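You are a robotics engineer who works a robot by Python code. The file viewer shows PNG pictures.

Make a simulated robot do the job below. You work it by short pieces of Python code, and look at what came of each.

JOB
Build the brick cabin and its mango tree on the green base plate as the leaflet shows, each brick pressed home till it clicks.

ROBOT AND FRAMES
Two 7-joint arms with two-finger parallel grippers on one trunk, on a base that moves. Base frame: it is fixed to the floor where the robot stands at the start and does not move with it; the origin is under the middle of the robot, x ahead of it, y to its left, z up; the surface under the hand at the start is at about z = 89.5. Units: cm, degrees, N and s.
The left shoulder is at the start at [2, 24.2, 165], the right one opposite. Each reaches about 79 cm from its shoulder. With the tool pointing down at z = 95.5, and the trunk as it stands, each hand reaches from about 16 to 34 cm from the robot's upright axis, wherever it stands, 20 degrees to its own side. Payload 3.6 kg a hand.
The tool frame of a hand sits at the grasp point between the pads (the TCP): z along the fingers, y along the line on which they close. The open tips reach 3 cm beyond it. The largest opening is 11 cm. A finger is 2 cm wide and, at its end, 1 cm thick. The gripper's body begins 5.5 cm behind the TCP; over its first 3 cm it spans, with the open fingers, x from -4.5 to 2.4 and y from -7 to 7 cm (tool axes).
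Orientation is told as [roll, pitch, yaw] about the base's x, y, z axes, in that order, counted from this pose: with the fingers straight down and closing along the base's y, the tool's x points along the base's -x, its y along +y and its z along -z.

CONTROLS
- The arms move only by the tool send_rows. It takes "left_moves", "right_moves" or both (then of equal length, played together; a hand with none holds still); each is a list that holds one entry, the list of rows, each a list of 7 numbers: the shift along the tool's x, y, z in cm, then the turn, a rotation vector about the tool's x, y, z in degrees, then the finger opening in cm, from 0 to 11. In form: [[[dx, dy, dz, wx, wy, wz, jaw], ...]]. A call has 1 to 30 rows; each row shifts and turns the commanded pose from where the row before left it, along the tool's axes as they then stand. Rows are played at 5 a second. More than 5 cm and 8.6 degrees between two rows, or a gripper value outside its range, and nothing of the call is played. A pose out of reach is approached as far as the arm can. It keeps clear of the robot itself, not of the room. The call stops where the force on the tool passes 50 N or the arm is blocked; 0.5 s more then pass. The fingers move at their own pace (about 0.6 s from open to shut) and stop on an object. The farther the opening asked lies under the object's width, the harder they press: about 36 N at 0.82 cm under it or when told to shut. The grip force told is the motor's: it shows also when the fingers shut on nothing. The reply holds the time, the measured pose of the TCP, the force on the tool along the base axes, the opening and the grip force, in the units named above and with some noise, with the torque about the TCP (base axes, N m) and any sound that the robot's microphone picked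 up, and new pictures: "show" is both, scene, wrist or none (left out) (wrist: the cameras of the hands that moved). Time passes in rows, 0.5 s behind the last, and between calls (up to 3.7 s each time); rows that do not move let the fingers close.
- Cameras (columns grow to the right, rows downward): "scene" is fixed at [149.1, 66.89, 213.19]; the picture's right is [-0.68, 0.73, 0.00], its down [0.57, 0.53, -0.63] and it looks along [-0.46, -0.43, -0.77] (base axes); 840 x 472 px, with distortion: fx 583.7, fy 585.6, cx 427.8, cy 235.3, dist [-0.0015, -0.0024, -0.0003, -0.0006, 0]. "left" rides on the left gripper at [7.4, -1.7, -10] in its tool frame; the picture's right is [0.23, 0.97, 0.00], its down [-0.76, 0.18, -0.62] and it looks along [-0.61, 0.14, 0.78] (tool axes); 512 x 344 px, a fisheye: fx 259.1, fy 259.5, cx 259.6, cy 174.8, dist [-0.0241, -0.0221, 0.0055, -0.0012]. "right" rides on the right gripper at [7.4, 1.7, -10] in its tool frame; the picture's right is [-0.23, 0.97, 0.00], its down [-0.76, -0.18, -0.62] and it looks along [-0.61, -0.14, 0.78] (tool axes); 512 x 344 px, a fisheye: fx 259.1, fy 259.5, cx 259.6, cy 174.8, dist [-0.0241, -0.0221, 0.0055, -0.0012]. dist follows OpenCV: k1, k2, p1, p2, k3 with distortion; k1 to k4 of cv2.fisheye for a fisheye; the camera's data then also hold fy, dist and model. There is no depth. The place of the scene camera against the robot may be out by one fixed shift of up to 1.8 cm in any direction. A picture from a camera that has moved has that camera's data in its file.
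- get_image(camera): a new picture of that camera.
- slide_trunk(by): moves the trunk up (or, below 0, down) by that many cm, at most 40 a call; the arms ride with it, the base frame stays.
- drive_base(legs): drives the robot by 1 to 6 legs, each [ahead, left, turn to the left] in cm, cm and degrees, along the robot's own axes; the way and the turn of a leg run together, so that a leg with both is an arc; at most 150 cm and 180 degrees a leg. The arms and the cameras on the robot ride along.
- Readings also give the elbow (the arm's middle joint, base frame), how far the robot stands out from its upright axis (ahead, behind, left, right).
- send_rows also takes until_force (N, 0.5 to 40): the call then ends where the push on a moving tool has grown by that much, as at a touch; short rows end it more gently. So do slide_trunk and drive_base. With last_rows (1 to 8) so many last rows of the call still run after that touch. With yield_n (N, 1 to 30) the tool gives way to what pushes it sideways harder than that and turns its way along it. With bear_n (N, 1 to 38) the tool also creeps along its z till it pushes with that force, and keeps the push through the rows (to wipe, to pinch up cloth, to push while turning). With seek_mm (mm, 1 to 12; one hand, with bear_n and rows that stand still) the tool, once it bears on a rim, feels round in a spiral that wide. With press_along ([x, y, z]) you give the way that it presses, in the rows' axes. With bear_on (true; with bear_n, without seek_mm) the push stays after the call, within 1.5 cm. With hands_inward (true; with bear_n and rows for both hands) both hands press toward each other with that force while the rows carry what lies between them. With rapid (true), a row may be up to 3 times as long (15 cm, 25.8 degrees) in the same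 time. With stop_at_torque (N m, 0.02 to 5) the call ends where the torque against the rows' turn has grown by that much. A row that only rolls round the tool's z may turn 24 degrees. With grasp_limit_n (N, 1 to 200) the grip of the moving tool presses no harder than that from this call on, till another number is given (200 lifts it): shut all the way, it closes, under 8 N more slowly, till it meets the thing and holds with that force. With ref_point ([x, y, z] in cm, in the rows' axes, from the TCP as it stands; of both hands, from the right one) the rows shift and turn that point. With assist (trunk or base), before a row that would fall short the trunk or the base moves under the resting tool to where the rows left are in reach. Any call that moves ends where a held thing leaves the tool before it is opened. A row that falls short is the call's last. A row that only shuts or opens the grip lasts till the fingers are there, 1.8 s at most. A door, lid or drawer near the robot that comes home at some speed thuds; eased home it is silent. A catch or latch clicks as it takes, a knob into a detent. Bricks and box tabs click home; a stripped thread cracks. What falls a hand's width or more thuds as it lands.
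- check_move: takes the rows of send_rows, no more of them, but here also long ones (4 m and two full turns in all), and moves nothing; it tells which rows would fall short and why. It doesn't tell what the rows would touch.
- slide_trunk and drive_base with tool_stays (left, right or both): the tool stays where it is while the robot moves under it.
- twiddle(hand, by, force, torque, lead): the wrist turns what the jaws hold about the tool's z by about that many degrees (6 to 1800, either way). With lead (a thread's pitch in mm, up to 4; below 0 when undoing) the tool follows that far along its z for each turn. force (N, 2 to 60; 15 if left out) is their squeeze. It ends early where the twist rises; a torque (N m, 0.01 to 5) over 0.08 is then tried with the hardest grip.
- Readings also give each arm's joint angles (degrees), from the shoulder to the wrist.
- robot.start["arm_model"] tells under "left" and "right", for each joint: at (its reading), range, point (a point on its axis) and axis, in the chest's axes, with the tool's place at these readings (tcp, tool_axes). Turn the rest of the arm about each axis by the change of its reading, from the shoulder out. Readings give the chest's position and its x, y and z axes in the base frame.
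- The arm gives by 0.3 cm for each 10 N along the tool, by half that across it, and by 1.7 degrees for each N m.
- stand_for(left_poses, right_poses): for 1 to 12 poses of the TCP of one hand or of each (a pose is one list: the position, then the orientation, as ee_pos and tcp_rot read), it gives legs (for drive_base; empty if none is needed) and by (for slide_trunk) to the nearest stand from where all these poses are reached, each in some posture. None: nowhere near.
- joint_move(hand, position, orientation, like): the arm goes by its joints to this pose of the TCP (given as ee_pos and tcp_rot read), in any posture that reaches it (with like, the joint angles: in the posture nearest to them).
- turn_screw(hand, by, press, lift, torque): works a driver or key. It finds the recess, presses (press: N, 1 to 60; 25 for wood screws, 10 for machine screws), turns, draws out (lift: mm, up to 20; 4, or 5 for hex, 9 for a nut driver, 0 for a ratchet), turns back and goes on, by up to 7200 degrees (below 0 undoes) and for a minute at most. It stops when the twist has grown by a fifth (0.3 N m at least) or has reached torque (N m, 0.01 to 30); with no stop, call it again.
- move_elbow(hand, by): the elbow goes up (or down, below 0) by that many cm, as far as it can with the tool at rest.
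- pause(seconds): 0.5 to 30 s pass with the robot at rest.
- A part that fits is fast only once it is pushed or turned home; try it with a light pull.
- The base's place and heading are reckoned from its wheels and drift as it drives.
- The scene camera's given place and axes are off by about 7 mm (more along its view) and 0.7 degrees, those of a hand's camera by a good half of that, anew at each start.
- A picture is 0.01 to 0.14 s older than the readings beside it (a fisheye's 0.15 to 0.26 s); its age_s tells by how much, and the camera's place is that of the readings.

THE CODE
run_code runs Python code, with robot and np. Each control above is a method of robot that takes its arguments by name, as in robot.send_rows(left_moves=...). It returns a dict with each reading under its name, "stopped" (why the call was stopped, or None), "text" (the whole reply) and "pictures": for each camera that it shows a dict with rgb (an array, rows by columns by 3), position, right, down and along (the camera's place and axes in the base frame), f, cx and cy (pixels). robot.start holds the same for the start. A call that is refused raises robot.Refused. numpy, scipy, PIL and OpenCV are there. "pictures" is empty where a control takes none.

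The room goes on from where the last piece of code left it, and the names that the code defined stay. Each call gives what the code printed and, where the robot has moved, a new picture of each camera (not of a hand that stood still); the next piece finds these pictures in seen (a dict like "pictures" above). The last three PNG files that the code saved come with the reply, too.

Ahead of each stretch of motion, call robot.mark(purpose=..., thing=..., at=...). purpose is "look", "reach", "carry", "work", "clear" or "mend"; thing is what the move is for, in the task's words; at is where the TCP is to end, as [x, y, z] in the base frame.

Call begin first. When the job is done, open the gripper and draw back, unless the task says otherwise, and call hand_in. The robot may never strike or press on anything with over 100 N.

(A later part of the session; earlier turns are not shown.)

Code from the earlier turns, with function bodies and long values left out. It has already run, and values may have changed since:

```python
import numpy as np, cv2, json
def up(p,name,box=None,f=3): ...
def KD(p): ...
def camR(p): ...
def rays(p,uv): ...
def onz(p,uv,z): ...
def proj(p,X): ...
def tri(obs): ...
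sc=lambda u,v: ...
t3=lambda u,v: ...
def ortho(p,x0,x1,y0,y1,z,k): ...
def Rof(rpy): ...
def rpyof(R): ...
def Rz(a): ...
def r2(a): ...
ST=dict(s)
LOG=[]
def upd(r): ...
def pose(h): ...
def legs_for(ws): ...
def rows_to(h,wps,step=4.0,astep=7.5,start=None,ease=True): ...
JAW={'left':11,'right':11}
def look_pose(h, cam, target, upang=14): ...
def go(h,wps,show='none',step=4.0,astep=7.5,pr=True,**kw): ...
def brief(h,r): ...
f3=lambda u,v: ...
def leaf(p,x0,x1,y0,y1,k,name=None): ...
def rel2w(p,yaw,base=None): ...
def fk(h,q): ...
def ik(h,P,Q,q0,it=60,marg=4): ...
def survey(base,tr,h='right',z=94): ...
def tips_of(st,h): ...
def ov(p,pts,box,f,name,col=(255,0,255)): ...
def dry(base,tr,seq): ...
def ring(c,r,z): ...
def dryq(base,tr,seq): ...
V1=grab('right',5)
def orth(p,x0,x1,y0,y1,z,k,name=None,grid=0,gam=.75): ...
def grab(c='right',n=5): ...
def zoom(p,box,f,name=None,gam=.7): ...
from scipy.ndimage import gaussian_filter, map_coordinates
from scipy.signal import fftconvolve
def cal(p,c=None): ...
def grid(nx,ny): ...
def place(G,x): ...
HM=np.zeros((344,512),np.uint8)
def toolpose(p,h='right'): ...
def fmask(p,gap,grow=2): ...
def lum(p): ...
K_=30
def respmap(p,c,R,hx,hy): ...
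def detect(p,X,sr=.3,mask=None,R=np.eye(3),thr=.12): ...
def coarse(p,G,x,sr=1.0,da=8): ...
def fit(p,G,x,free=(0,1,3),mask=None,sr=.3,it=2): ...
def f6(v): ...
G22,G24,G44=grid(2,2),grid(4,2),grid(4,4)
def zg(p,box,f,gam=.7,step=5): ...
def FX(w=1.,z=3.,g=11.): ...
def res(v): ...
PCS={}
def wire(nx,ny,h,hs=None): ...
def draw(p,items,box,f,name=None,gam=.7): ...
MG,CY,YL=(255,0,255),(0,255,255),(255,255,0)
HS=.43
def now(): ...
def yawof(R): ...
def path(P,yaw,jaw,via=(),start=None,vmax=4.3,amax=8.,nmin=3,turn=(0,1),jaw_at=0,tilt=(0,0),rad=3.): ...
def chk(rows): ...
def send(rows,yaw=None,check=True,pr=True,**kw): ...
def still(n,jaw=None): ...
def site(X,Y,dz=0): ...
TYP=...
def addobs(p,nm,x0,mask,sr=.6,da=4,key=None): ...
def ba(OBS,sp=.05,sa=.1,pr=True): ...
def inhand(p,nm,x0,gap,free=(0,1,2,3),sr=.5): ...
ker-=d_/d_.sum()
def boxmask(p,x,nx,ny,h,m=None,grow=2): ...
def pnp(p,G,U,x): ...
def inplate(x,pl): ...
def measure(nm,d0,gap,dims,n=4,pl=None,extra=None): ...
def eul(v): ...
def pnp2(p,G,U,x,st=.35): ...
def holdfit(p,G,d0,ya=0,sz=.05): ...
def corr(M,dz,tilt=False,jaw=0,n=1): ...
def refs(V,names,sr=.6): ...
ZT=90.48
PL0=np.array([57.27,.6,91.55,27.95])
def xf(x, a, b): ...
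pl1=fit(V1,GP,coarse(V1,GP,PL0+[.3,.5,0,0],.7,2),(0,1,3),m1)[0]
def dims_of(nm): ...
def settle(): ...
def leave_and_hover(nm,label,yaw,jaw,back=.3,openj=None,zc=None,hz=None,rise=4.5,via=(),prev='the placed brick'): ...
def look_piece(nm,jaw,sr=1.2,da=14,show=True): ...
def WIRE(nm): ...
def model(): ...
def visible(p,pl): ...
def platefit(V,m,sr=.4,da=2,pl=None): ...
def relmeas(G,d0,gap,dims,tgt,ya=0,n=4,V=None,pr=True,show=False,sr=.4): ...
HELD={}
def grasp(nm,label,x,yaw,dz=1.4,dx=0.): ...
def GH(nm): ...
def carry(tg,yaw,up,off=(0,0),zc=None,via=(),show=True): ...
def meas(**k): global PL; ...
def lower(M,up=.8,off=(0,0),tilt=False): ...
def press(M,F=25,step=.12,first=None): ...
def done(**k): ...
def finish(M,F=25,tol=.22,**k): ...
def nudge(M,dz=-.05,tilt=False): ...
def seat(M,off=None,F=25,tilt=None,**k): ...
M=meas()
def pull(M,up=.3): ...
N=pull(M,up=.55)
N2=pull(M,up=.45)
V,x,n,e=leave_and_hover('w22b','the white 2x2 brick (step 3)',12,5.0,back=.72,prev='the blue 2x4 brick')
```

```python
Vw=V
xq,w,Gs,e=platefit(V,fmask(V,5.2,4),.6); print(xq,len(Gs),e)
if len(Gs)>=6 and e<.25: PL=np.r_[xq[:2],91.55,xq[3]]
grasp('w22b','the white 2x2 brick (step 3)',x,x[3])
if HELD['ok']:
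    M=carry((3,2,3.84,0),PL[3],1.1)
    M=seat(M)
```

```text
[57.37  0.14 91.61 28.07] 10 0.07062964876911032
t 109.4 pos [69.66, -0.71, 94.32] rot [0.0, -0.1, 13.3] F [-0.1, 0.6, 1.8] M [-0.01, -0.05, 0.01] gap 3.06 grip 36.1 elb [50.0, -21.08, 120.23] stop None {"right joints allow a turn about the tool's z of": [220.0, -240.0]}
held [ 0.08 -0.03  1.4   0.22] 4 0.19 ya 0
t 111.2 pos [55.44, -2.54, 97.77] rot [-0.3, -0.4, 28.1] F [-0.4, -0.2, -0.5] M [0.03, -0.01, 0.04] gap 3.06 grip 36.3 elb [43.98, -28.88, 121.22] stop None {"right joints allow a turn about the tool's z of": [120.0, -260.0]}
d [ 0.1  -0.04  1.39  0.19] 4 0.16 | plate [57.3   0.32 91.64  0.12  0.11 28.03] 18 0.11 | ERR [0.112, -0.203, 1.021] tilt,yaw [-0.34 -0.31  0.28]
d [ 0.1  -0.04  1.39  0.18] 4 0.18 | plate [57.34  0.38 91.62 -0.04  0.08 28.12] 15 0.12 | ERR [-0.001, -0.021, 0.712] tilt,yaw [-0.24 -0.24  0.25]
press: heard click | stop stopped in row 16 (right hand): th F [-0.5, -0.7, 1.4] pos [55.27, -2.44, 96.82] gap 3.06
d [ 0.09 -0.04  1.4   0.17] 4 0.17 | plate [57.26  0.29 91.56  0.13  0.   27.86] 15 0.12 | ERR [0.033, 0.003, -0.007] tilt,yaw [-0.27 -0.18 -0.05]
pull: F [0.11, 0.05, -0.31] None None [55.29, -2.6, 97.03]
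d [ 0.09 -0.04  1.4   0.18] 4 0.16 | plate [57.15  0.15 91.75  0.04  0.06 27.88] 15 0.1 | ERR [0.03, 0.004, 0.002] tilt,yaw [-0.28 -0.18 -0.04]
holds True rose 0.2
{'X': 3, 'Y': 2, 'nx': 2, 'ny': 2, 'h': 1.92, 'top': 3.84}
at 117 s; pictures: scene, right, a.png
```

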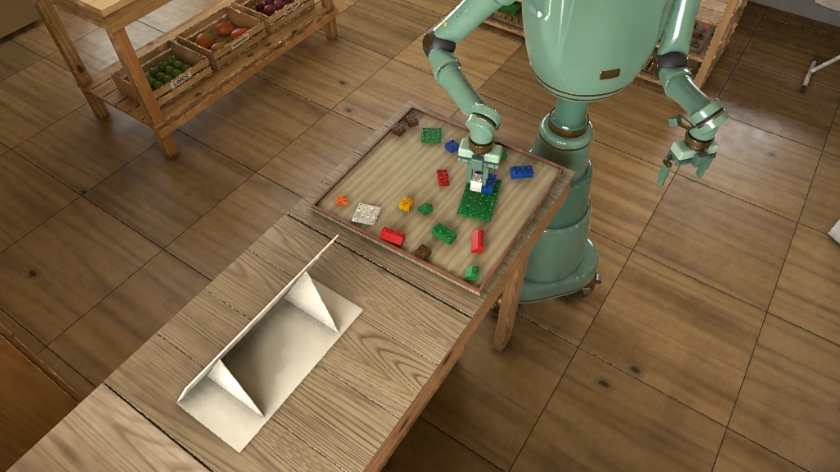

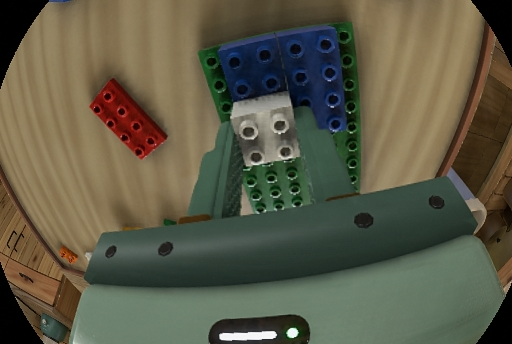

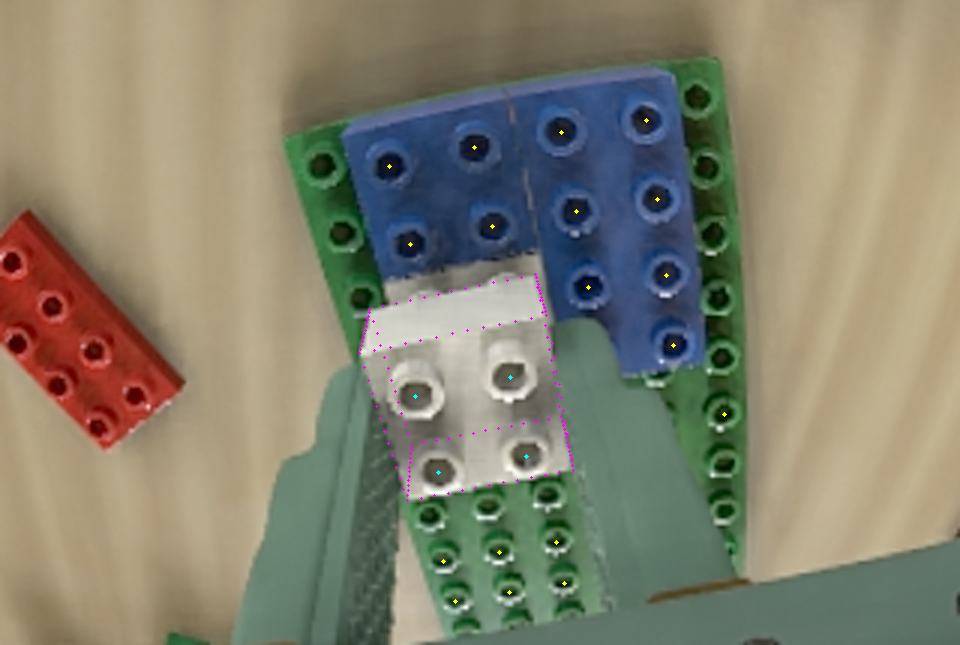

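```python
PL[2]=91.55
V,x,n,e=leave_and_hover('b22a','the blue 2x2 brick (step 3)',82,5.2,back=.25,prev='the white 2x2 brick')
```

```text
t 120.5 pos [46.97, -19.05, 97.27] rot [-0.1, 0.0, 82.1] F [-0.9, 0.2, -0.2] M [0.01, -0.02, 0.01] gap 5.26 grip 0.1 elb [28.53, -37.3, 128.98] stop None {"right joints allow a turn about the tool's z of": [100.0, -170.0]}
b22a [ 47.37 -19.36  92.91  -9.04] 4 0.05 moved [ 0.47 -0.16  0.08 -1.04] in tool [ 0.17 -0.19  4.3 ]
at 121 s; pictures: scene, right, a.png
```

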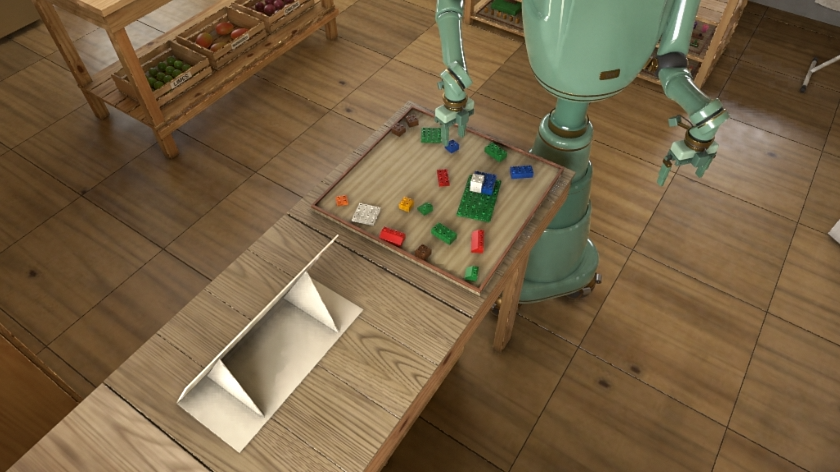

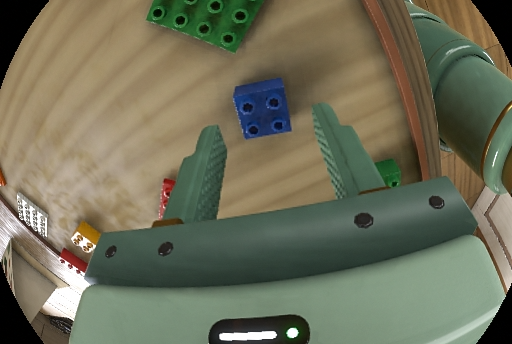

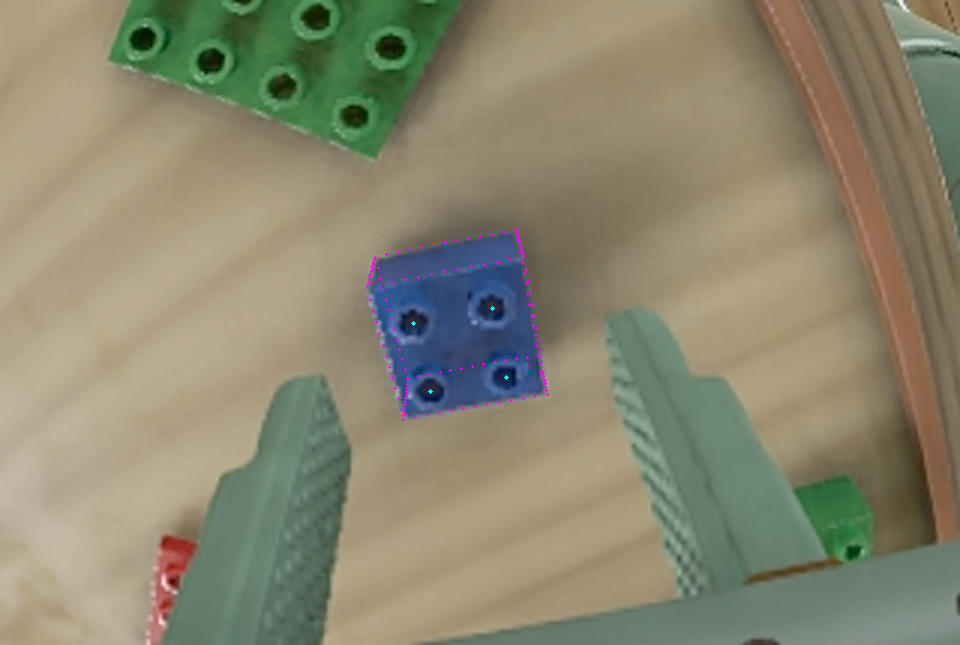

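```python
grasp('b22a','the blue 2x2 brick (step 3)',x,x[3]+90)
if HELD['ok']:
    M=carry((3,4,3.84,90),PL[3]+90,2.9,off=(0,.2))
    if M['e']<.25 and M['n']>=8 and np.hypot(*M['err'][:2])<.7: M=seat(M,off=(0,.15))
```

```text
t 122.9 pos [47.23, -19.14, 94.3] rot [0.0, 0.0, 81.1] F [-0.2, -0.2, -0.6] M [0.02, 0.03, 0.0] gap 3.05 grip 36.1 elb [28.69, -36.69, 127.35] stop None {"right joints allow a turn about the tool's z of": [90.0, -180.0]}
held [-0.06 -0.03  1.44 -0.  ] 4 0.46 ya -90
at 123 s; pictures: scene, right
```

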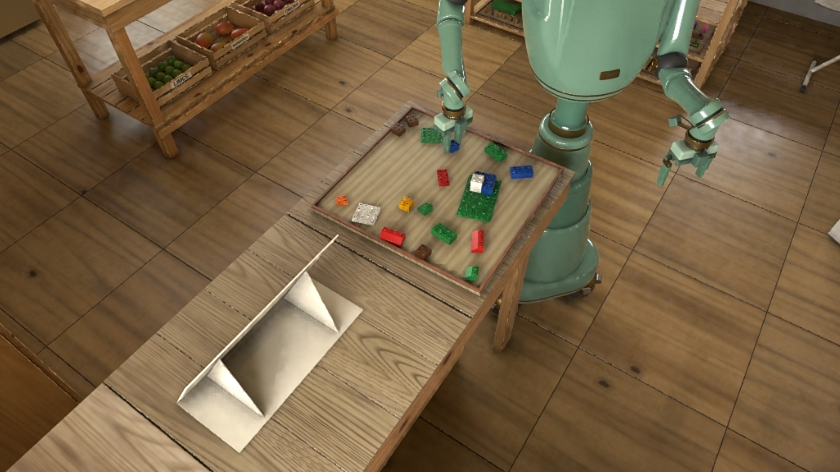

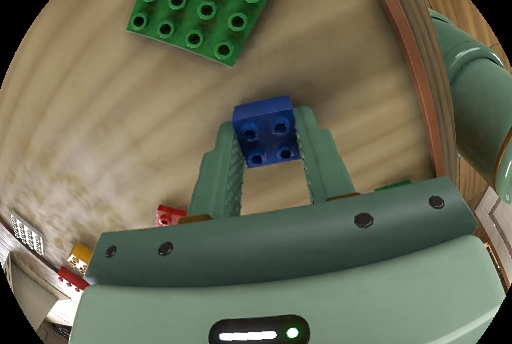

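```python
CAP=[55]
def respmap(p,c,R,hx,hy):
    nx,ny=int((hx+.5)*K_),int((hy+.5)*K_)
    A,B=np.meshgrid(np.arange(-nx,nx+1)/K_,np.arange(-ny,ny+1)/K_,indexing='ij')
    uv=proj(cal(p),c+np.c_[A.ravel(),B.ravel(),np.zeros(A.size)]@R.T)
    im=map_coordinates(lum(p),[uv[:,1],uv[:,0]],order=1,mode='nearest').reshape(A.shape)
    if hx<.6 and hy<.6 and CAP[0]: im=np.minimum(im,np.percentile(im[np.hypot(A,B)<.6],CAP[0]))
    return fftconvolve(im,ker,'valid')
V=grab(n=6)
for c in (0,80,65,50):
    CAP[0]=c; v,k,e=holdfit(V,G22,HELD['d'],-90); 
    v2,k2,e2=holdfit(N2['V'],G24,np.array([-.1,-.03,1.37]),-90); v3,k3,e3=holdfit(M['V'],G22,np.array([.09,-.03,1.4]),0); xq,w,Gs,e4=platefit(Vw,fmask(Vw,5.2,4),.6)
    print(c,v,k,round(e,2),'|',v2,k2,round(e2,2),'|',v3,k3,round(e3,2),round(e4,2))
CAP[0]=65; v,k,e=holdfit(V,G22,HELD['d'],-90); P,R=toolpose(V); xh=np.r_[P+R@v[:3],yawof(R)]
draw(V,[(place(wire(2,2,1.92),xh),YL),(place(G22,xh),CY)],(215,85,315,180),10,'a.png',gam=.5);
```

```text
0 [-0.07 -0.03  1.44 -0.01] 4 0.46 | [-0.1  -0.03  1.37 -0.24] 8 0.3 | [ 0.09 -0.04  1.4   0.18] 4 0.16 0.05
80 [-0.07 -0.03  1.44  0.01] 4 0.4 | [-0.1  -0.03  1.37 -0.26] 8 0.29 | [ 0.1  -0.04  1.4   0.17] 4 0.14 0.05
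65 [-0.07 -0.02  1.45  0.01] 4 0.39 | [-0.11 -0.03  1.37 -0.26] 8 0.29 | [ 0.1  -0.04  1.4   0.16] 4 0.12 0.05
50 [-0.07 -0.02  1.45 -0.01] 4 0.41 | [-0.11 -0.03  1.38 -0.27] 8 0.28 | [ 0.1  -0.04  1.4   0.16] 4 0.1 0.05
at 123 s; pictures: a.png
```

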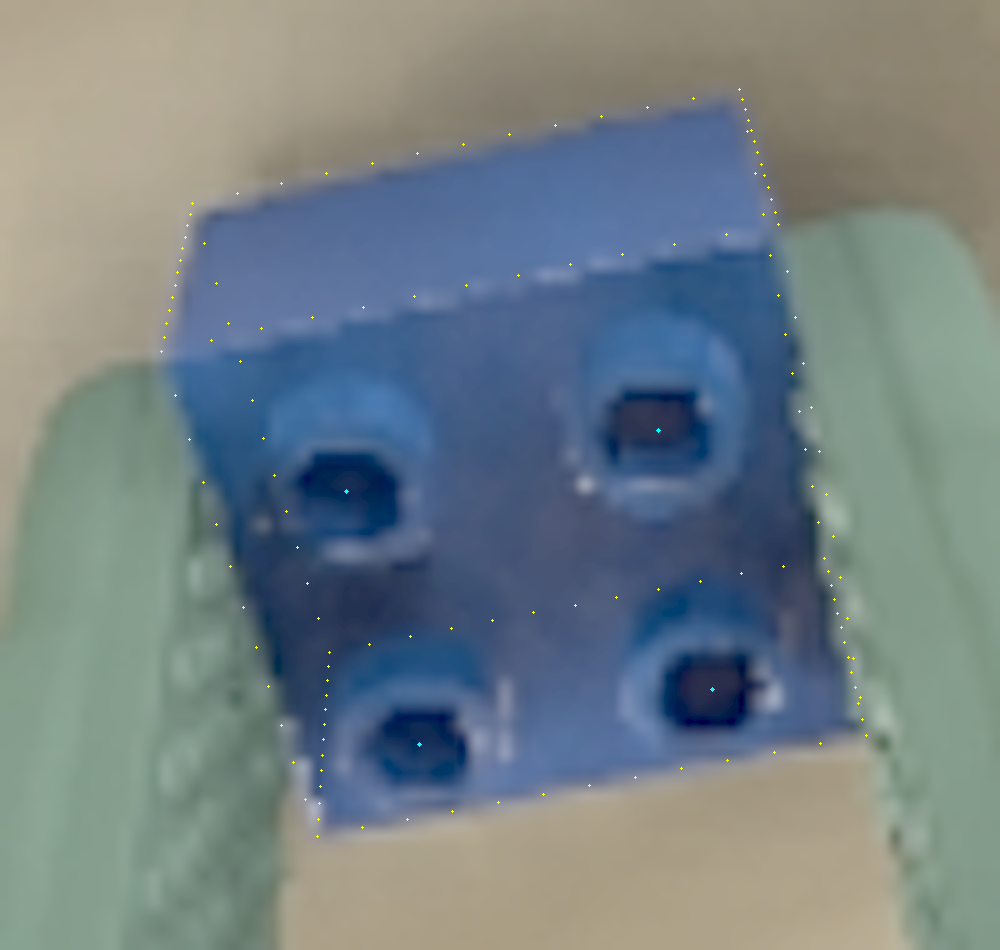

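```python
CAP[0]=60
def grasp(nm,label,x,yaw,dz=1.4,dx=0.):
    R=Rof([0,0,yaw]); T=x[:3]+[0,0,dz]-R@[dx,0,0]; j=JAW['right']; P,_=now()
    robot.mark(purpose='reach',thing=label,at=T.tolist())
    r=send(path(T,yaw,j,via=[np.r_[T[:2],T[2]+.6*(P[2]-T[2])]],vmax=1.6,rad=.6,turn=(0,.5))+still(1,0),yaw=yaw)
    ya=round((x[3]-yaw)/90)*90
    V=grab(n=3); v,k,e=holdfit(V,GH(nm),np.array([dx,-.03,dz]),ya,sz=.1); print('held',v,k,round(e,2),'ya',ya)
    HELD.update(nm=nm,label=label,d=v[:3],ya=ya,gap=r['right_finger_gap']+.14,ok=(k>=2 and e<.6 and r['right_grip_force']>25),V=V)
    return r
HELD['d']=np.array([-.08,-.03,1.44])
M=carry((3,4,3.84,90),PL[3]+90,2.9,off=(0,.2))
if M['e']<.25 and M['n']>=8 and np.hypot(*M['err'][:2])<.7: M=seat(M,off=(0,.12))
```

```text
t 125.1 pos [53.47, 0.02, 99.72] rot [0.1, -0.1, 117.6] F [0.3, -0.5, 0.4] M [-0.01, -0.02, 0.02] gap 3.05 grip 36.3 elb [41.27, -26.56, 118.91] stop None {"right joints allow a turn about the tool's z of": [110.0, -180.0]}
d [-0.06 -0.03  1.44  0.1 ] 4 0.38 | plate [57.33  0.31 91.49 -0.   -0.08 27.96] 42 0.13 | ERR [-0.193, -0.137, 2.96] tilt,yaw [ 0.1  -0.15 -0.15]
d [-0.05 -0.04  1.42  0.02] 4 0.41 | plate [57.43  0.3  91.61 -0.08 -0.06 27.9 ] 41 0.15 | ERR [0.087, 0.182, 0.798] tilt,yaw [ 0.07 -0.18 -0.25]
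d [-0.05 -0.03  1.42  0.12] 4 0.41 | plate [57.44  0.35 91.52 -0.2  -0.04 27.84] 39 0.15 | ERR [-0.068, 0.04, 0.708] tilt,yaw [ 0.04 -0.3   0.34]
press: heard click, click | stop stopped in row 16 (right hand): th F [0.4, 0.1, 1.5] pos [53.57, 0.31, 96.71] gap 3.05
d [-0.06 -0.03  1.44  0.09] 4 0.37 | plate [57.5   0.31 91.6  -0.05 -0.07 27.84] 39 0.16 | ERR [0.007, -0.005, -0.01] tilt,yaw [ 0.14 -0.13 -0.02]
pull: F [0.14, 0.14, -0.6] None None [53.48, 0.2, 97.09]
d [-0.07 -0.03  1.44  0.08] 4 0.37 | plate [57.36  0.32 91.85 -0.05 -0.1  27.73] 39 0.16 | ERR [0.01, -0.004, -0.009] tilt,yaw [ 0.18 -0.14 -0.01]
holds True rose 0.26
{'X': 3, 'Y': 4, 'nx': 2, 'ny': 2, 'h': 1.92, 'top': 3.84}
at 133 s; pictures: scene, right, a.png
```

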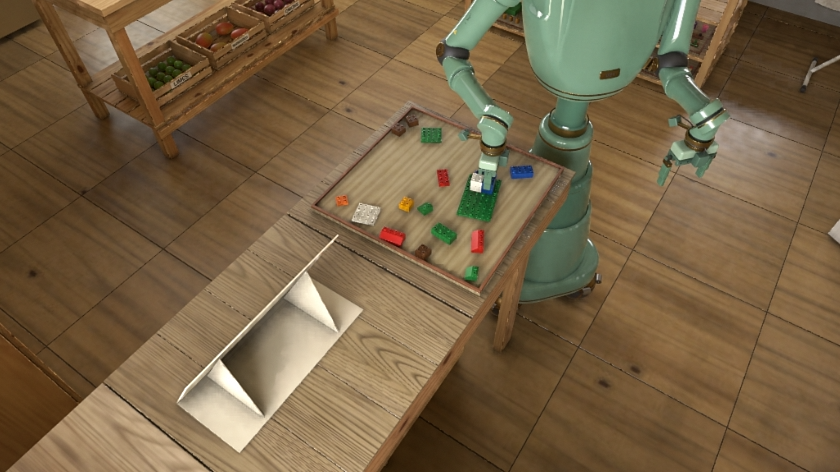

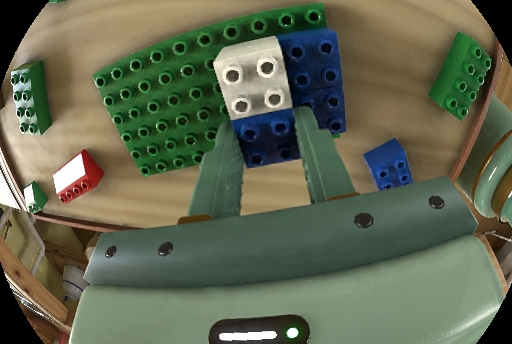

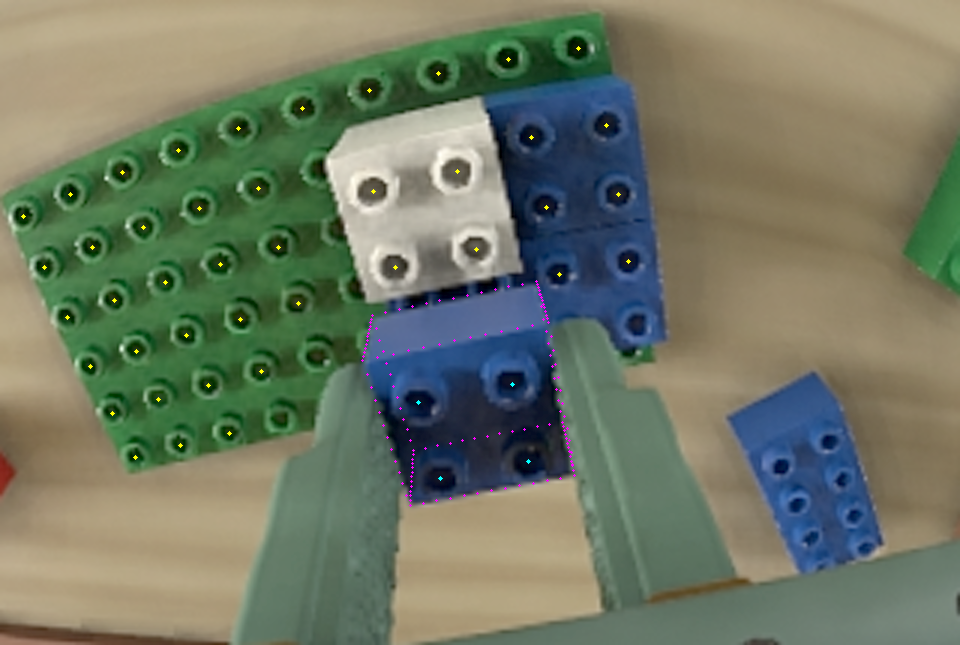

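```python
PL[2]=91.55
V,x,n,e=leave_and_hover('b24a','the blue 2x4 brick (step 3)',47,8.4,back=.28,prev='the blue 2x2 brick')
```

```text
t 137.0 pos [40.8, 3.22, 97.15] rot [0.0, 0.2, 46.9] F [0.2, -0.1, -0.1] M [-0.01, -0.03, 0.01] gap 8.46 grip 0.1 elb [26.1, -21.65, 116.79] stop None {"right joints allow a turn about the tool's z of": [10.0, -280.0]}
b24a [ 41.53   2.87  92.87 -40.97] 8 0.12 moved [ 0.53 -0.23  0.04  2.03] in tool [-0.25 -0.59  4.42]
at 138 s; pictures: scene, right, a.png
```

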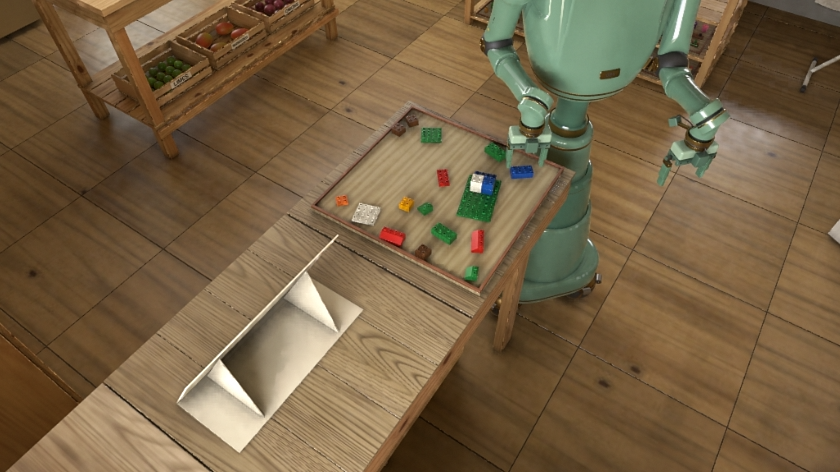

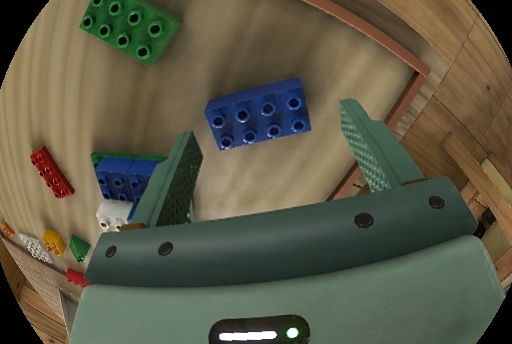

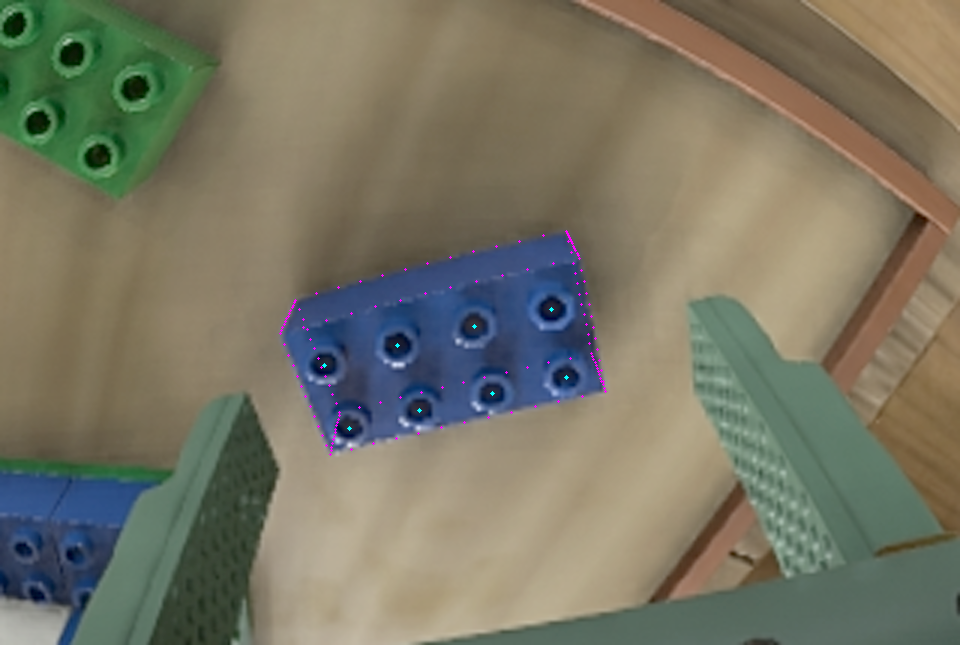

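```python
grasp('b24a','the blue 2x4 brick (step 3)',x,x[3]+90)
if HELD['ok']:
    M=carry((1,3,3.84,0),PL[3],2.9,off=(-.2,0))
    if M['e']<.25 and M['n']>=8 and np.hypot(*M['err'][:2])<.7: M=seat(M,off=(-.1,0),F=32)
```

```text
t 139.4 pos [41.46, 2.93, 94.05] rot [0.0, -0.2, 49.3] F [0.9, 0.3, 1.1] M [0.02, 0.01, -0.02] gap 6.28 grip 35.9 elb [28.56, -22.85, 116.26] stop None {"right joints allow a turn about the tool's z of": [20.0, -280.0]}
held [-0.01 -0.05  1.28 -0.05] 8 0.15 ya -90
t 141.4 pos [51.35, -2.52, 99.73] rot [0.4, 0.0, 27.9] F [-0.7, 0.6, -0.2] M [-0.03, -0.02, 0.01] gap 6.28 grip 35.8 elb [28.37, -20.24, 115.54] stop None {"right joints allow a turn about the tool's z of": [10.0, -270.0]}
d [-0.01 -0.04  1.28 -0.01] 8 0.16 | plate [57.25  0.23 91.61  0.04  0.2  27.88] 8 0.07 | ERR [-0.199, 0.207, 3.048] tilt,yaw [ 0.36 -0.14 -0.03]
d [-0.02 -0.04  1.28 -0.04] 8 0.15 | plate [57.24  0.11 91.57  0.03  0.21 27.72] 8 0.08 | ERR [-0.125, -0.069, 0.808] tilt,yaw [ 0.48 -0.15  0.05]
d [-0.02 -0.04  1.28 -0.02] 8 0.14 | plate [57.33  0.29 91.44 -0.04  0.06 27.69] 7 0.12 | ERR [-0.045, 0.055, 0.799] tilt,yaw [0.43 0.08 0.19]
press: heard click | stop stopped in row 17 (right hand): th F [1.3, 0.4, 2.8] pos [51.66, -2.43, 96.7] gap 6.28
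d [-0.02 -0.04  1.28 -0.  ] 8 0.15 | plate [57.37  0.29 91.48  0.02 -0.   27.32] 4 0.04 | ERR [0.003, -0.006, -0.004] tilt,yaw [ 0.14 -0.19  0.3 ]
pull: F [-0.01, 0.38, -1.06] None None [51.61, -2.63, 96.88]
d [-0.02 -0.04  1.29 -0.01] 8 0.13 | plate [57.33  0.22 91.65  0.01 -0.   26.97] 4 0.03 | ERR [-0.003, -0.009, 0.0] tilt,yaw [0.33 0.06 0.48]
holds True rose 0.17
{'X': 1, 'Y': 3, 'nx': 2, 'ny': 4, 'h': 1.92, 'top': 3.84}
at 150 s; pictures: scene, right, a.png
```

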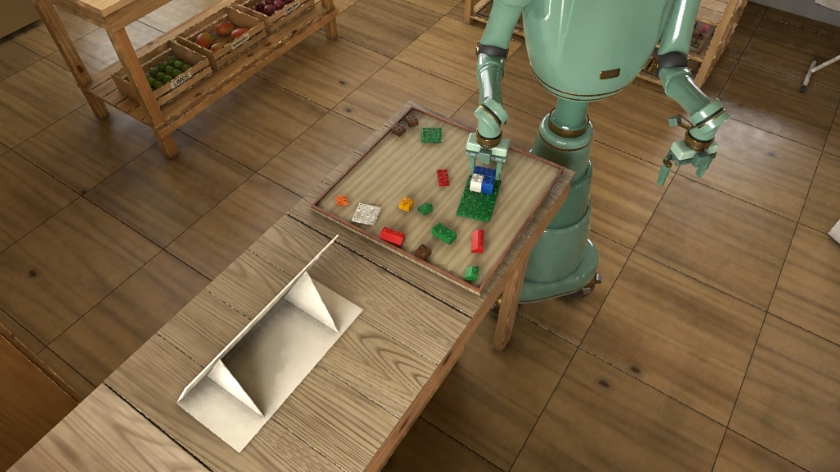

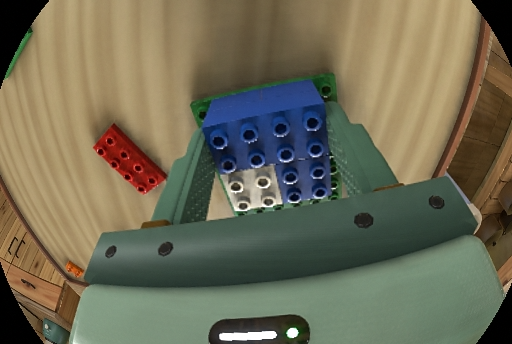

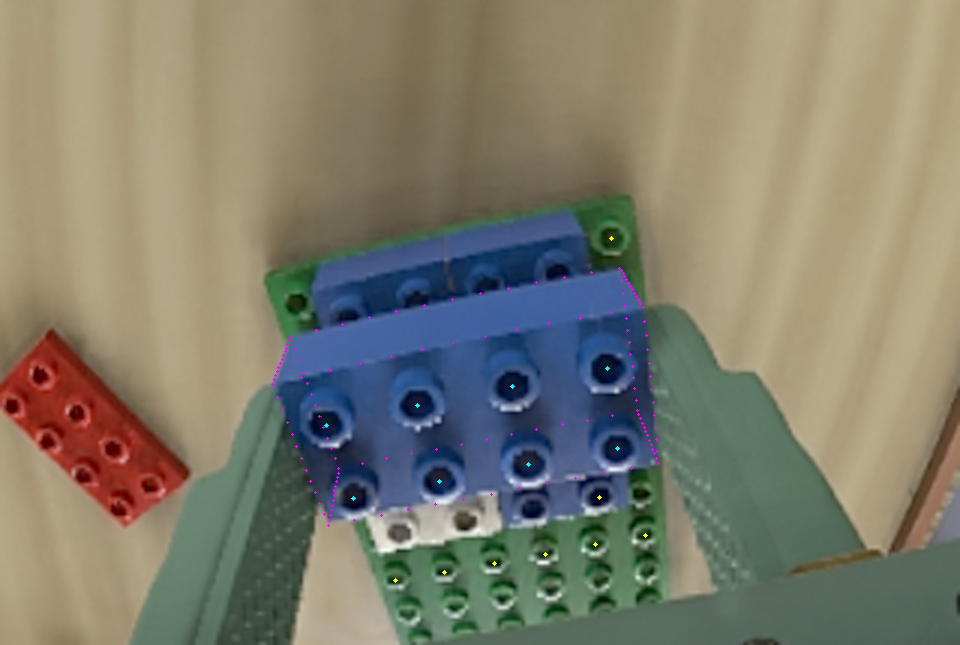

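```python
GS4=grid(1,4)+[-.8,0,0]; GS2=grid(1,2)+[-.8,0,0]
TYP.update(rs1=(GS4,1.92),rs2=(GS4,1.92),gs1=(GS2,1.92),gs2=(GS2,1.92))
_d=dims_of
def dims_of(nm):
    if nm[:2]=='rs': return (2,4,1.92)
    if nm[:2]=='gs': return (2,2,1.92)
    return {4:(2,2),8:(4,2),16:(4,4)}[len(TYP[nm][0])]+(TYP[nm][1],)
def WIRE(nm):
    w=wire(*dims_of(nm))
    if nm[1]=='s':
        top=(w[...,0]>0)&(w[...,2]>-1); w2=w.copy(); w[top,0]=0; w2[top,2]=-HS-1.6
        a=w[top][:,1].max(); w=np.vstack([w[(w[...,2]>-1).all(1)|(w[...,0]<0).all(1)],w2[(w2[...,2]<-1).all(1)],[[[0,b,-HS],[1.59,b,-HS-1.6]] for b in(a,-a)]])
    return w
zb=ZT+2.35
for nm,g in dict(rs1=(69.7,10.3,-57),gs1=(70.6,-8,-98),g24b=(74.15,1.8,93),ye=(73.5,-12.9,17)).items():
    G=TYP[nm][0]; x=coarse(Vw,G,[g[0],g[1],zb,g[2]],1.0,10); x,I_,U_,e=fit(Vw,G,x,(0,1,3),None,.35,2); PCS[nm]=x; print(nm,x,len(I_),e)
draw(Vw,[(place(WIRE(n),PCS[n]),YL) for n in('rs1','gs1','g24b','ye')],(80,50,460,215),4,'a.png')
PCS['rs2']=np.array([83.7,-7.6,zb,18]); PCS['gs2']=np.array([78.4,15.7,zb,-62]); PCS['w44']=np.array([83.2,-18.7,91.55,30]); PCS['org']=np.array([84.4,-27.6,91.55,45]); PCS['brC']=np.array([82.2,2.1,zb,5])
draw(V1,[(place(WIRE(n),xf(PCS[n],PL0,pl1)),YL) for n in('rs2','gs2','w44','brC')],(165,160,355,215),8,'b.png');
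```

```text
rs1 [ 70.05  10.2   92.83 -51.56] 4 0.09170851148733952
gs1 [ 71.1   -8.13  92.83 -97.17] 2 0.08830496341653131
g24b [74.26  1.97 92.83 93.91] 6 0.07507230834450827
ye [ 73.79 -12.72  92.83  16.57] 4 0.084951362248736
at 150 s; pictures: a.png, b.png
```

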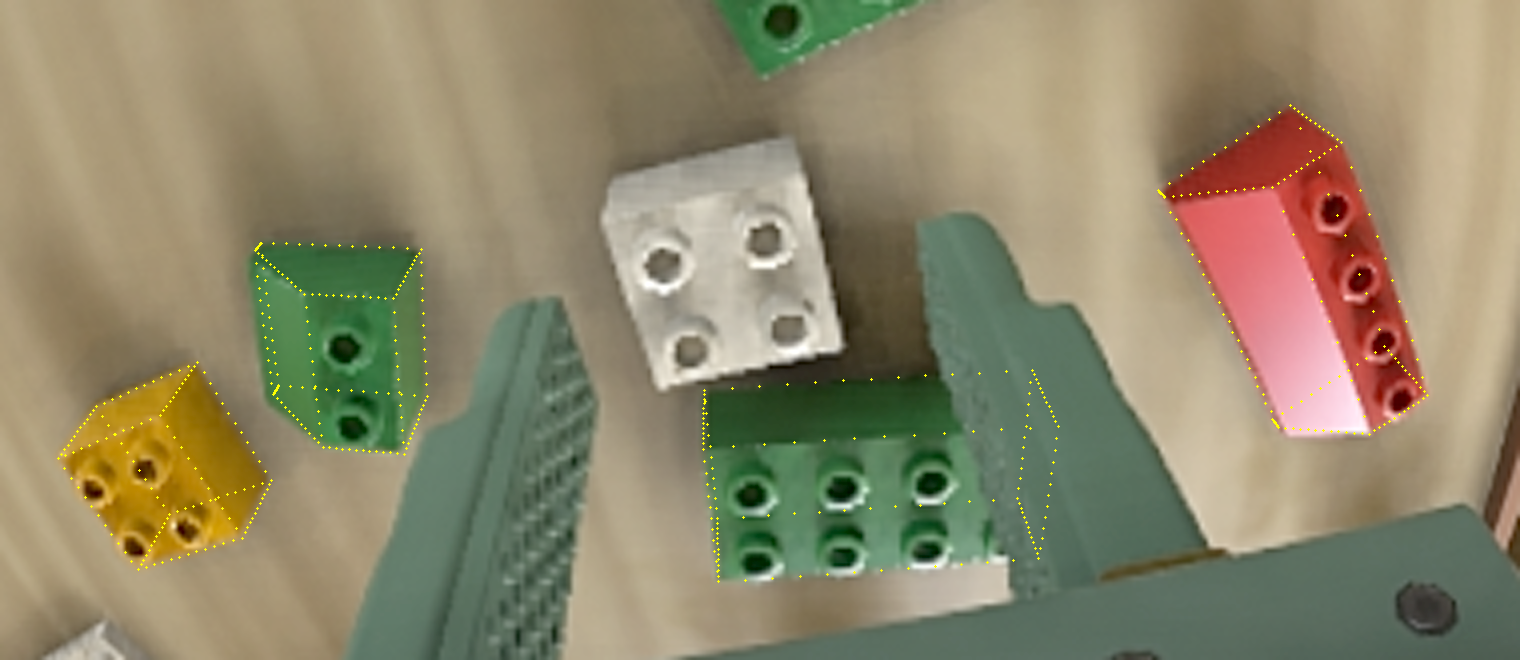

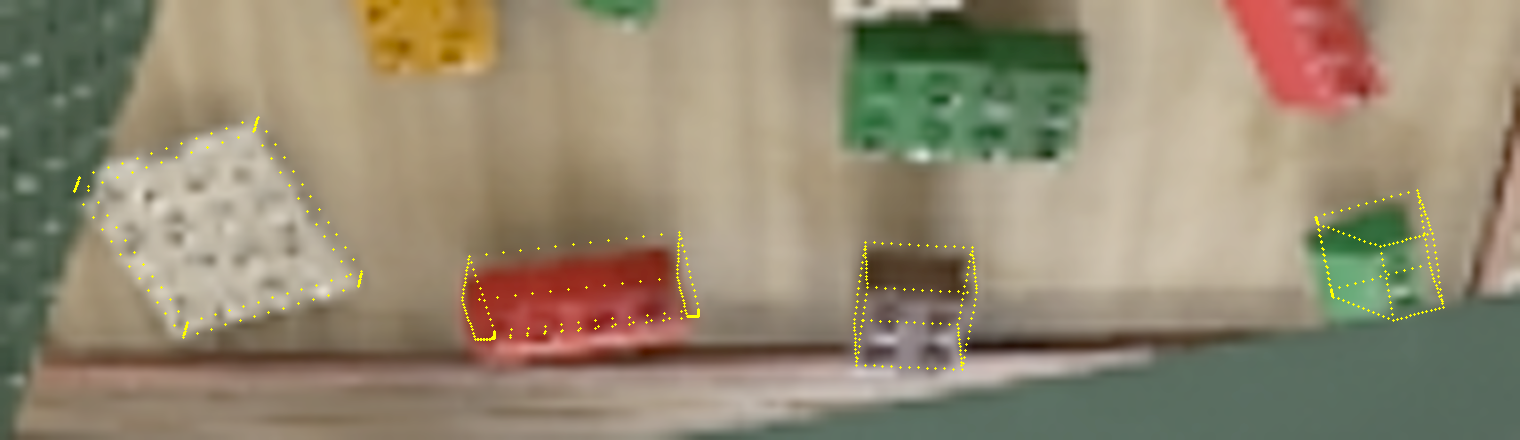

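```python
PCS['rs2'][:2]=[84.1,-7.7]; PCS['gs2'][:2]=[78.9,15.5]; PCS['w44'][:2]=[83.3,-18.6]
PL=np.array([57.3,.25,91.55,27.6])
def leave_and_hover(nm,label,yaw,jaw,back=.3,openj=None,zc=None,hz=None,rise=4.5,via=(),prev='the placed brick',trunk=0):
    P,R=now(); x=PCS[nm]; hz=x[2]+4.4 if hz is None else hz; hz-=trunk
    openj=ST['right_finger_gap']+1.6 if openj is None else openj
    Pd=P-[0,0,back]; zc=max(Pd[2]+rise,hz+.5) if zc is None else zc
    keep=JAW['right']; JAW['right']=openj
    b=path([x[0],x[1],hz],yaw,jaw,via=[[P[0],P[1],zc],*via,[x[0],x[1],max(hz+.5,zc if not len(via) else via[-1][2])]],start=(Pd,R),turn=(zc-Pd[2]-1.5,.95),jaw_at=zc-Pd[2]-1,rad=2.2); JAW['right']=keep
    a=[[0,0,back,0,0,0,keep]]+still(1,openj)
    t=chk(a+b)
    if not t.startswith('every'): raise RuntimeError(t)
    robot.mark(purpose='clear',thing=prev,at=Pd.tolist()); send(a,check=False,pr=False)
    robot.mark(purpose='reach',thing=label,at=[x[0],x[1],hz+trunk-3]); send(b,yaw=yaw,check=False)
    if trunk: r=upd(robot.slide_trunk(by=trunk)); brief('right',r)
    settle(); PL[2]=91.55
    return look_piece(nm,jaw)
V,x,n,e=leave_and_hover('w44','the white 4x4 plate (step 4)',29,8.4,back=.22,prev='the blue 2x4 brick',trunk=-6,hz=96.4)
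```

```text
t 153.1 pos [83.47, -18.52, 102.48] rot [0.3, 0.0, 29.1] F [0.1, 0.0, 0.2] M [-0.01, 0.0, -0.01] gap 8.37 grip 0.2 elb [54.51, -20.26, 123.99] stop None {"right joints allow a turn about the tool's z of": [210.0, -190.0]}
t 154.4 pos [83.34, -18.59, 96.69] rot [0.0, -0.2, 29.1] F [-0.6, 0.8, -0.3] M [-0.02, 0.03, 0.0] gap 8.37 grip 0.1 elb [54.53, -21.34, 118.59] stop None {}
w44 [ 83.47 -18.5   91.54  28.19] 16 0.09 moved [ 0.17  0.1  -0.01 -1.81] in tool [-0.25  0.02  5.04]
at 155 s; pictures: scene, right, left, a.png
```

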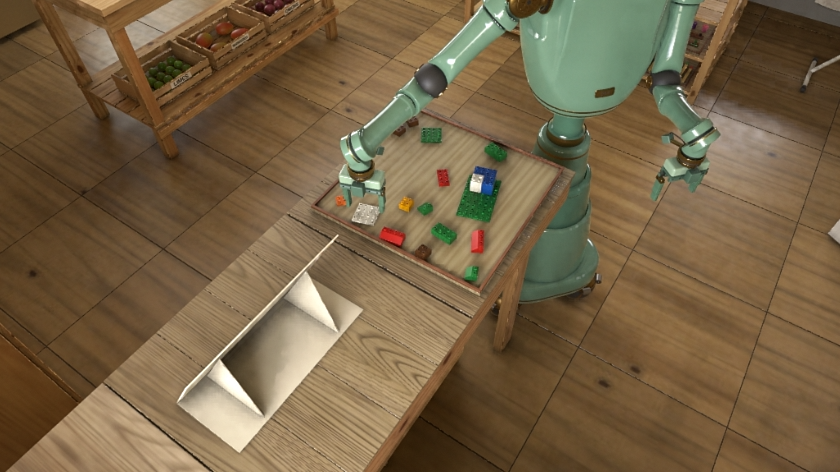

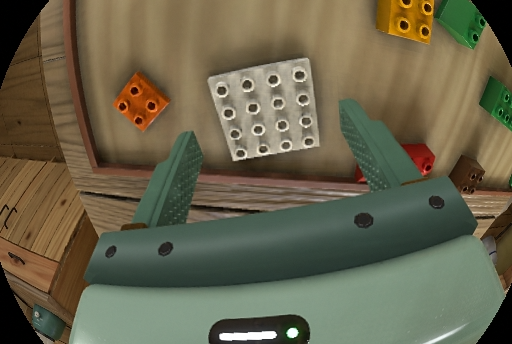

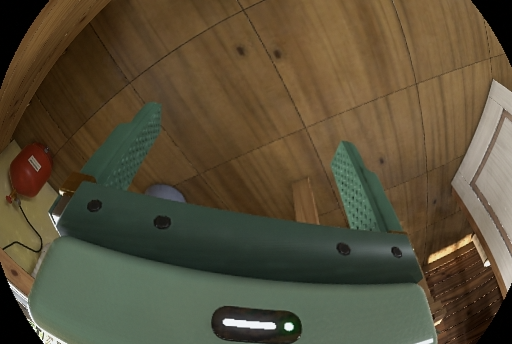

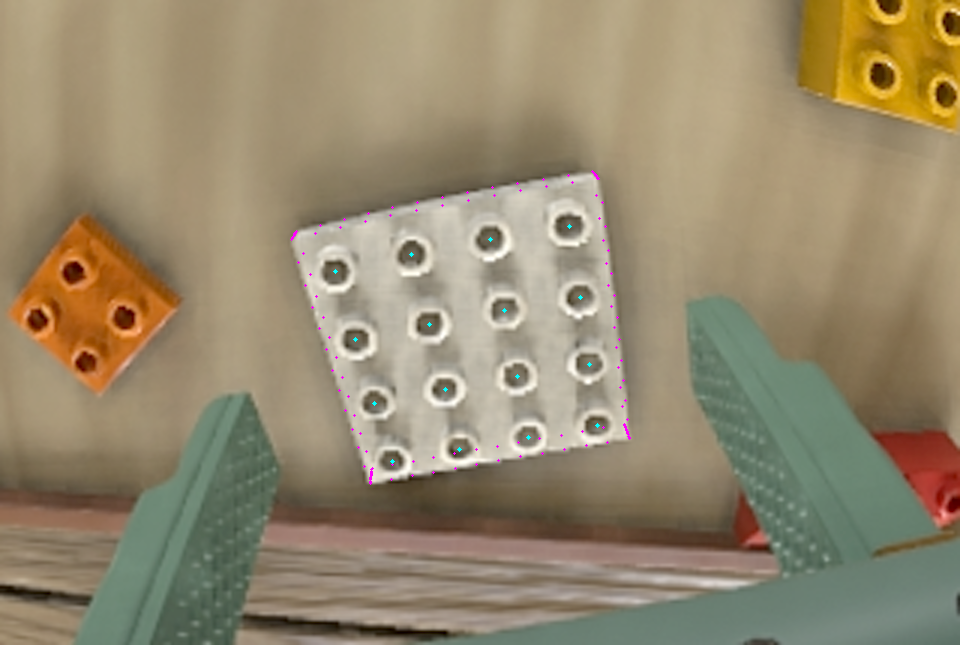

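```python
xo=coarse(V,G22,[84.4,-27.6,91.55,55],1.2,25); xo,I_,U_,e=fit(V,G22,xo,(0,1,3)); print('org',xo,len(I_),e); PCS['org']=xo
grasp('w44','the white 4x4 plate (step 4)',x,x[3],dz=2.03)
```

```text
org [ 84.78 -27.26  91.55  56.59] 4 0.059102989592152703
t 156.7 pos [83.56, -18.43, 93.77] rot [-0.1, -0.2, 28.1] F [1.2, -1.1, 5.7] M [0.02, 0.06, 0.0] gap 6.28 grip 35.7 elb [55.22, -20.16, 118.51] stop None {"right joints allow a turn about the tool's z of": [210.0, -180.0]}
held [ 0.02 -0.04  2.2   0.09] 16 0.09 ya 0
at 157 s; pictures: scene, right
```

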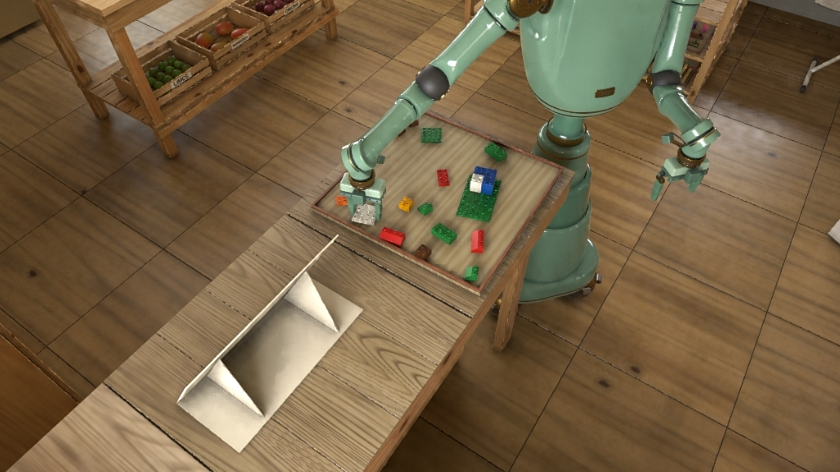

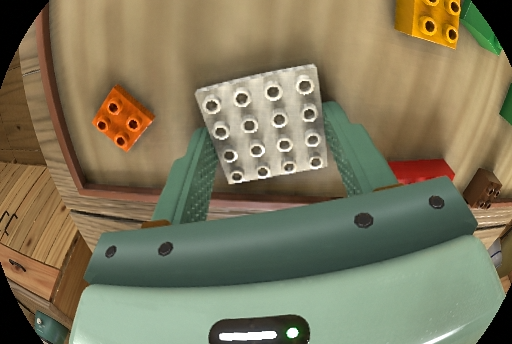

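```python
M=carry((2,3,4.48,90),PL[3]+90,1.15)
```

```text
t 160.1 pos [53.07, -1.84, 99.02] rot [0.1, 0.5, 117.7] F [0.6, 0.7, 0.2] M [0.03, 0.0, 0.0] gap 6.28 grip 35.9 elb [39.47, -26.41, 112.5] stop None {"right joints allow a turn about the tool's z of": [130.0, -180.0]}
d [ 0.02 -0.04  2.22  0.05] 16 0.28 | plate [57.44  0.2  91.5   0.03 -0.1  27.36] 28 0.13 | ERR [0.098, 0.03, 0.969] tilt,yaw [0.26 0.6  0.44]
at 161 s; pictures: scene, right, a.png
```

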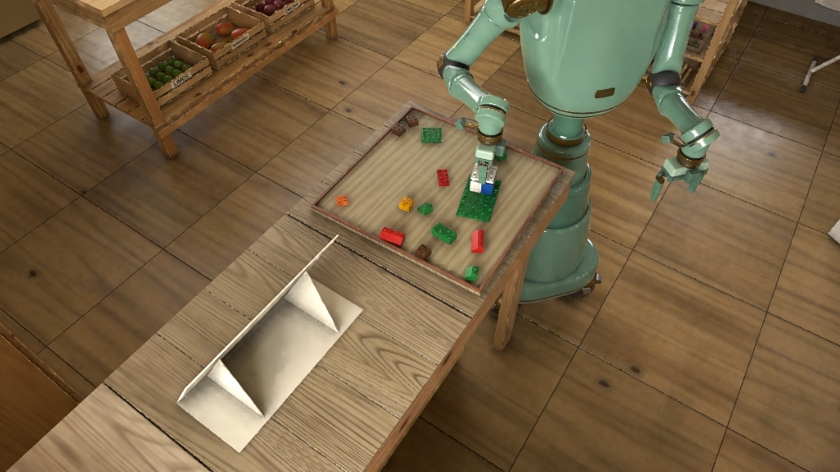

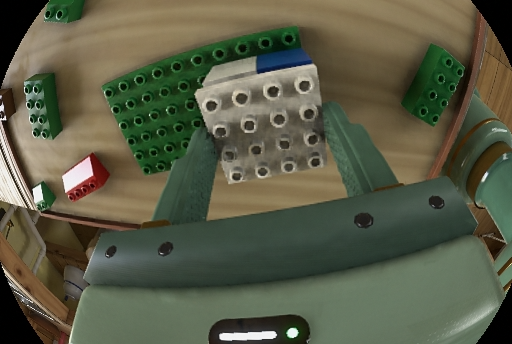

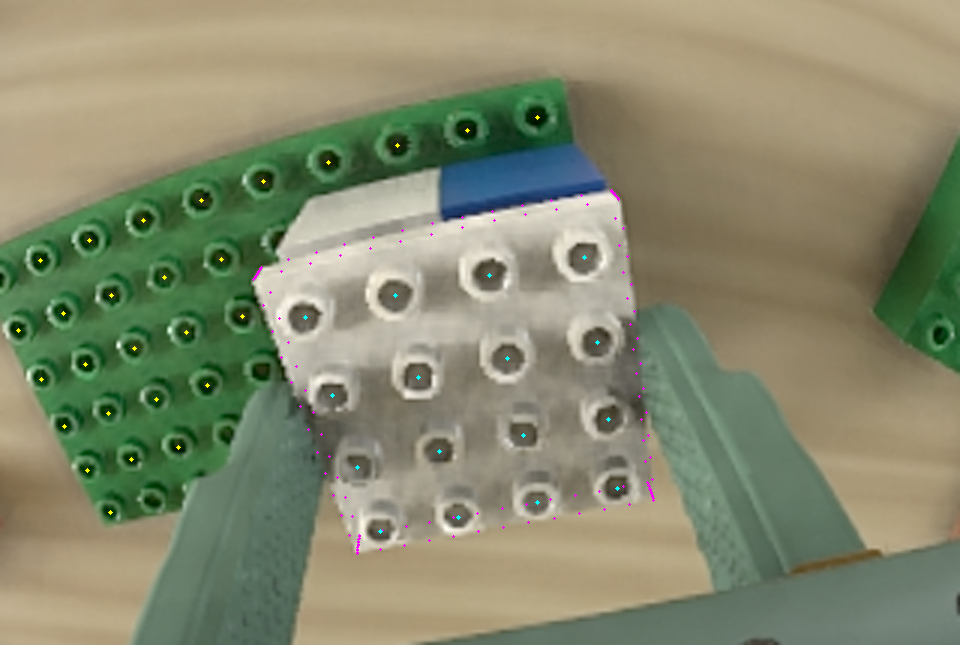

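```python
def heldtilt(M):
    V=M['V']; G=GH(HELD['nm']); x,I_,U_,e=fit(V,G,M['xh'],(0,1,2,3),HM); w,e=pnp(V,G[I_],U_,x); print('held piece: tilt',w[3:5],'tool',rpyof(M['R']),'rms',round(e,2)); return w
heldtilt(M)
M=nudge(M,dz=-.22,tilt=True); heldtilt(M)
M=seat(M,F=36)
```

```text
held piece: tilt [0.3  0.13] tool [  0.16   0.57 117.75] rms 0.26
d [ 0.02 -0.04  2.22  0.03] 16 0.28 | plate [57.38  0.25 91.49  0.04 -0.14 27.43] 27 0.11 | ERR [0.039, -0.004, 0.693] tilt,yaw [-0.05 -0.08 -0.08]
held piece: tilt [-0.04 -0.58] tool [ -0.19  -0.11 117.32] rms 0.27
press: heard None | stop stopped in row 16 (right hand): th F [-0.5, 0.3, 4.2] pos [53.07, -1.94, 98.44] gap 6.28
d [ 0.01 -0.05  2.2  -0.03] 16 0.29 | plate [57.62  0.14 91.47  0.09 -0.1  27.28] 27 0.11 | ERR [0.042, 0.037, 0.271] tilt,yaw [-0.34  0.11 -0.08]
at 165 s; pictures: scene, right
```

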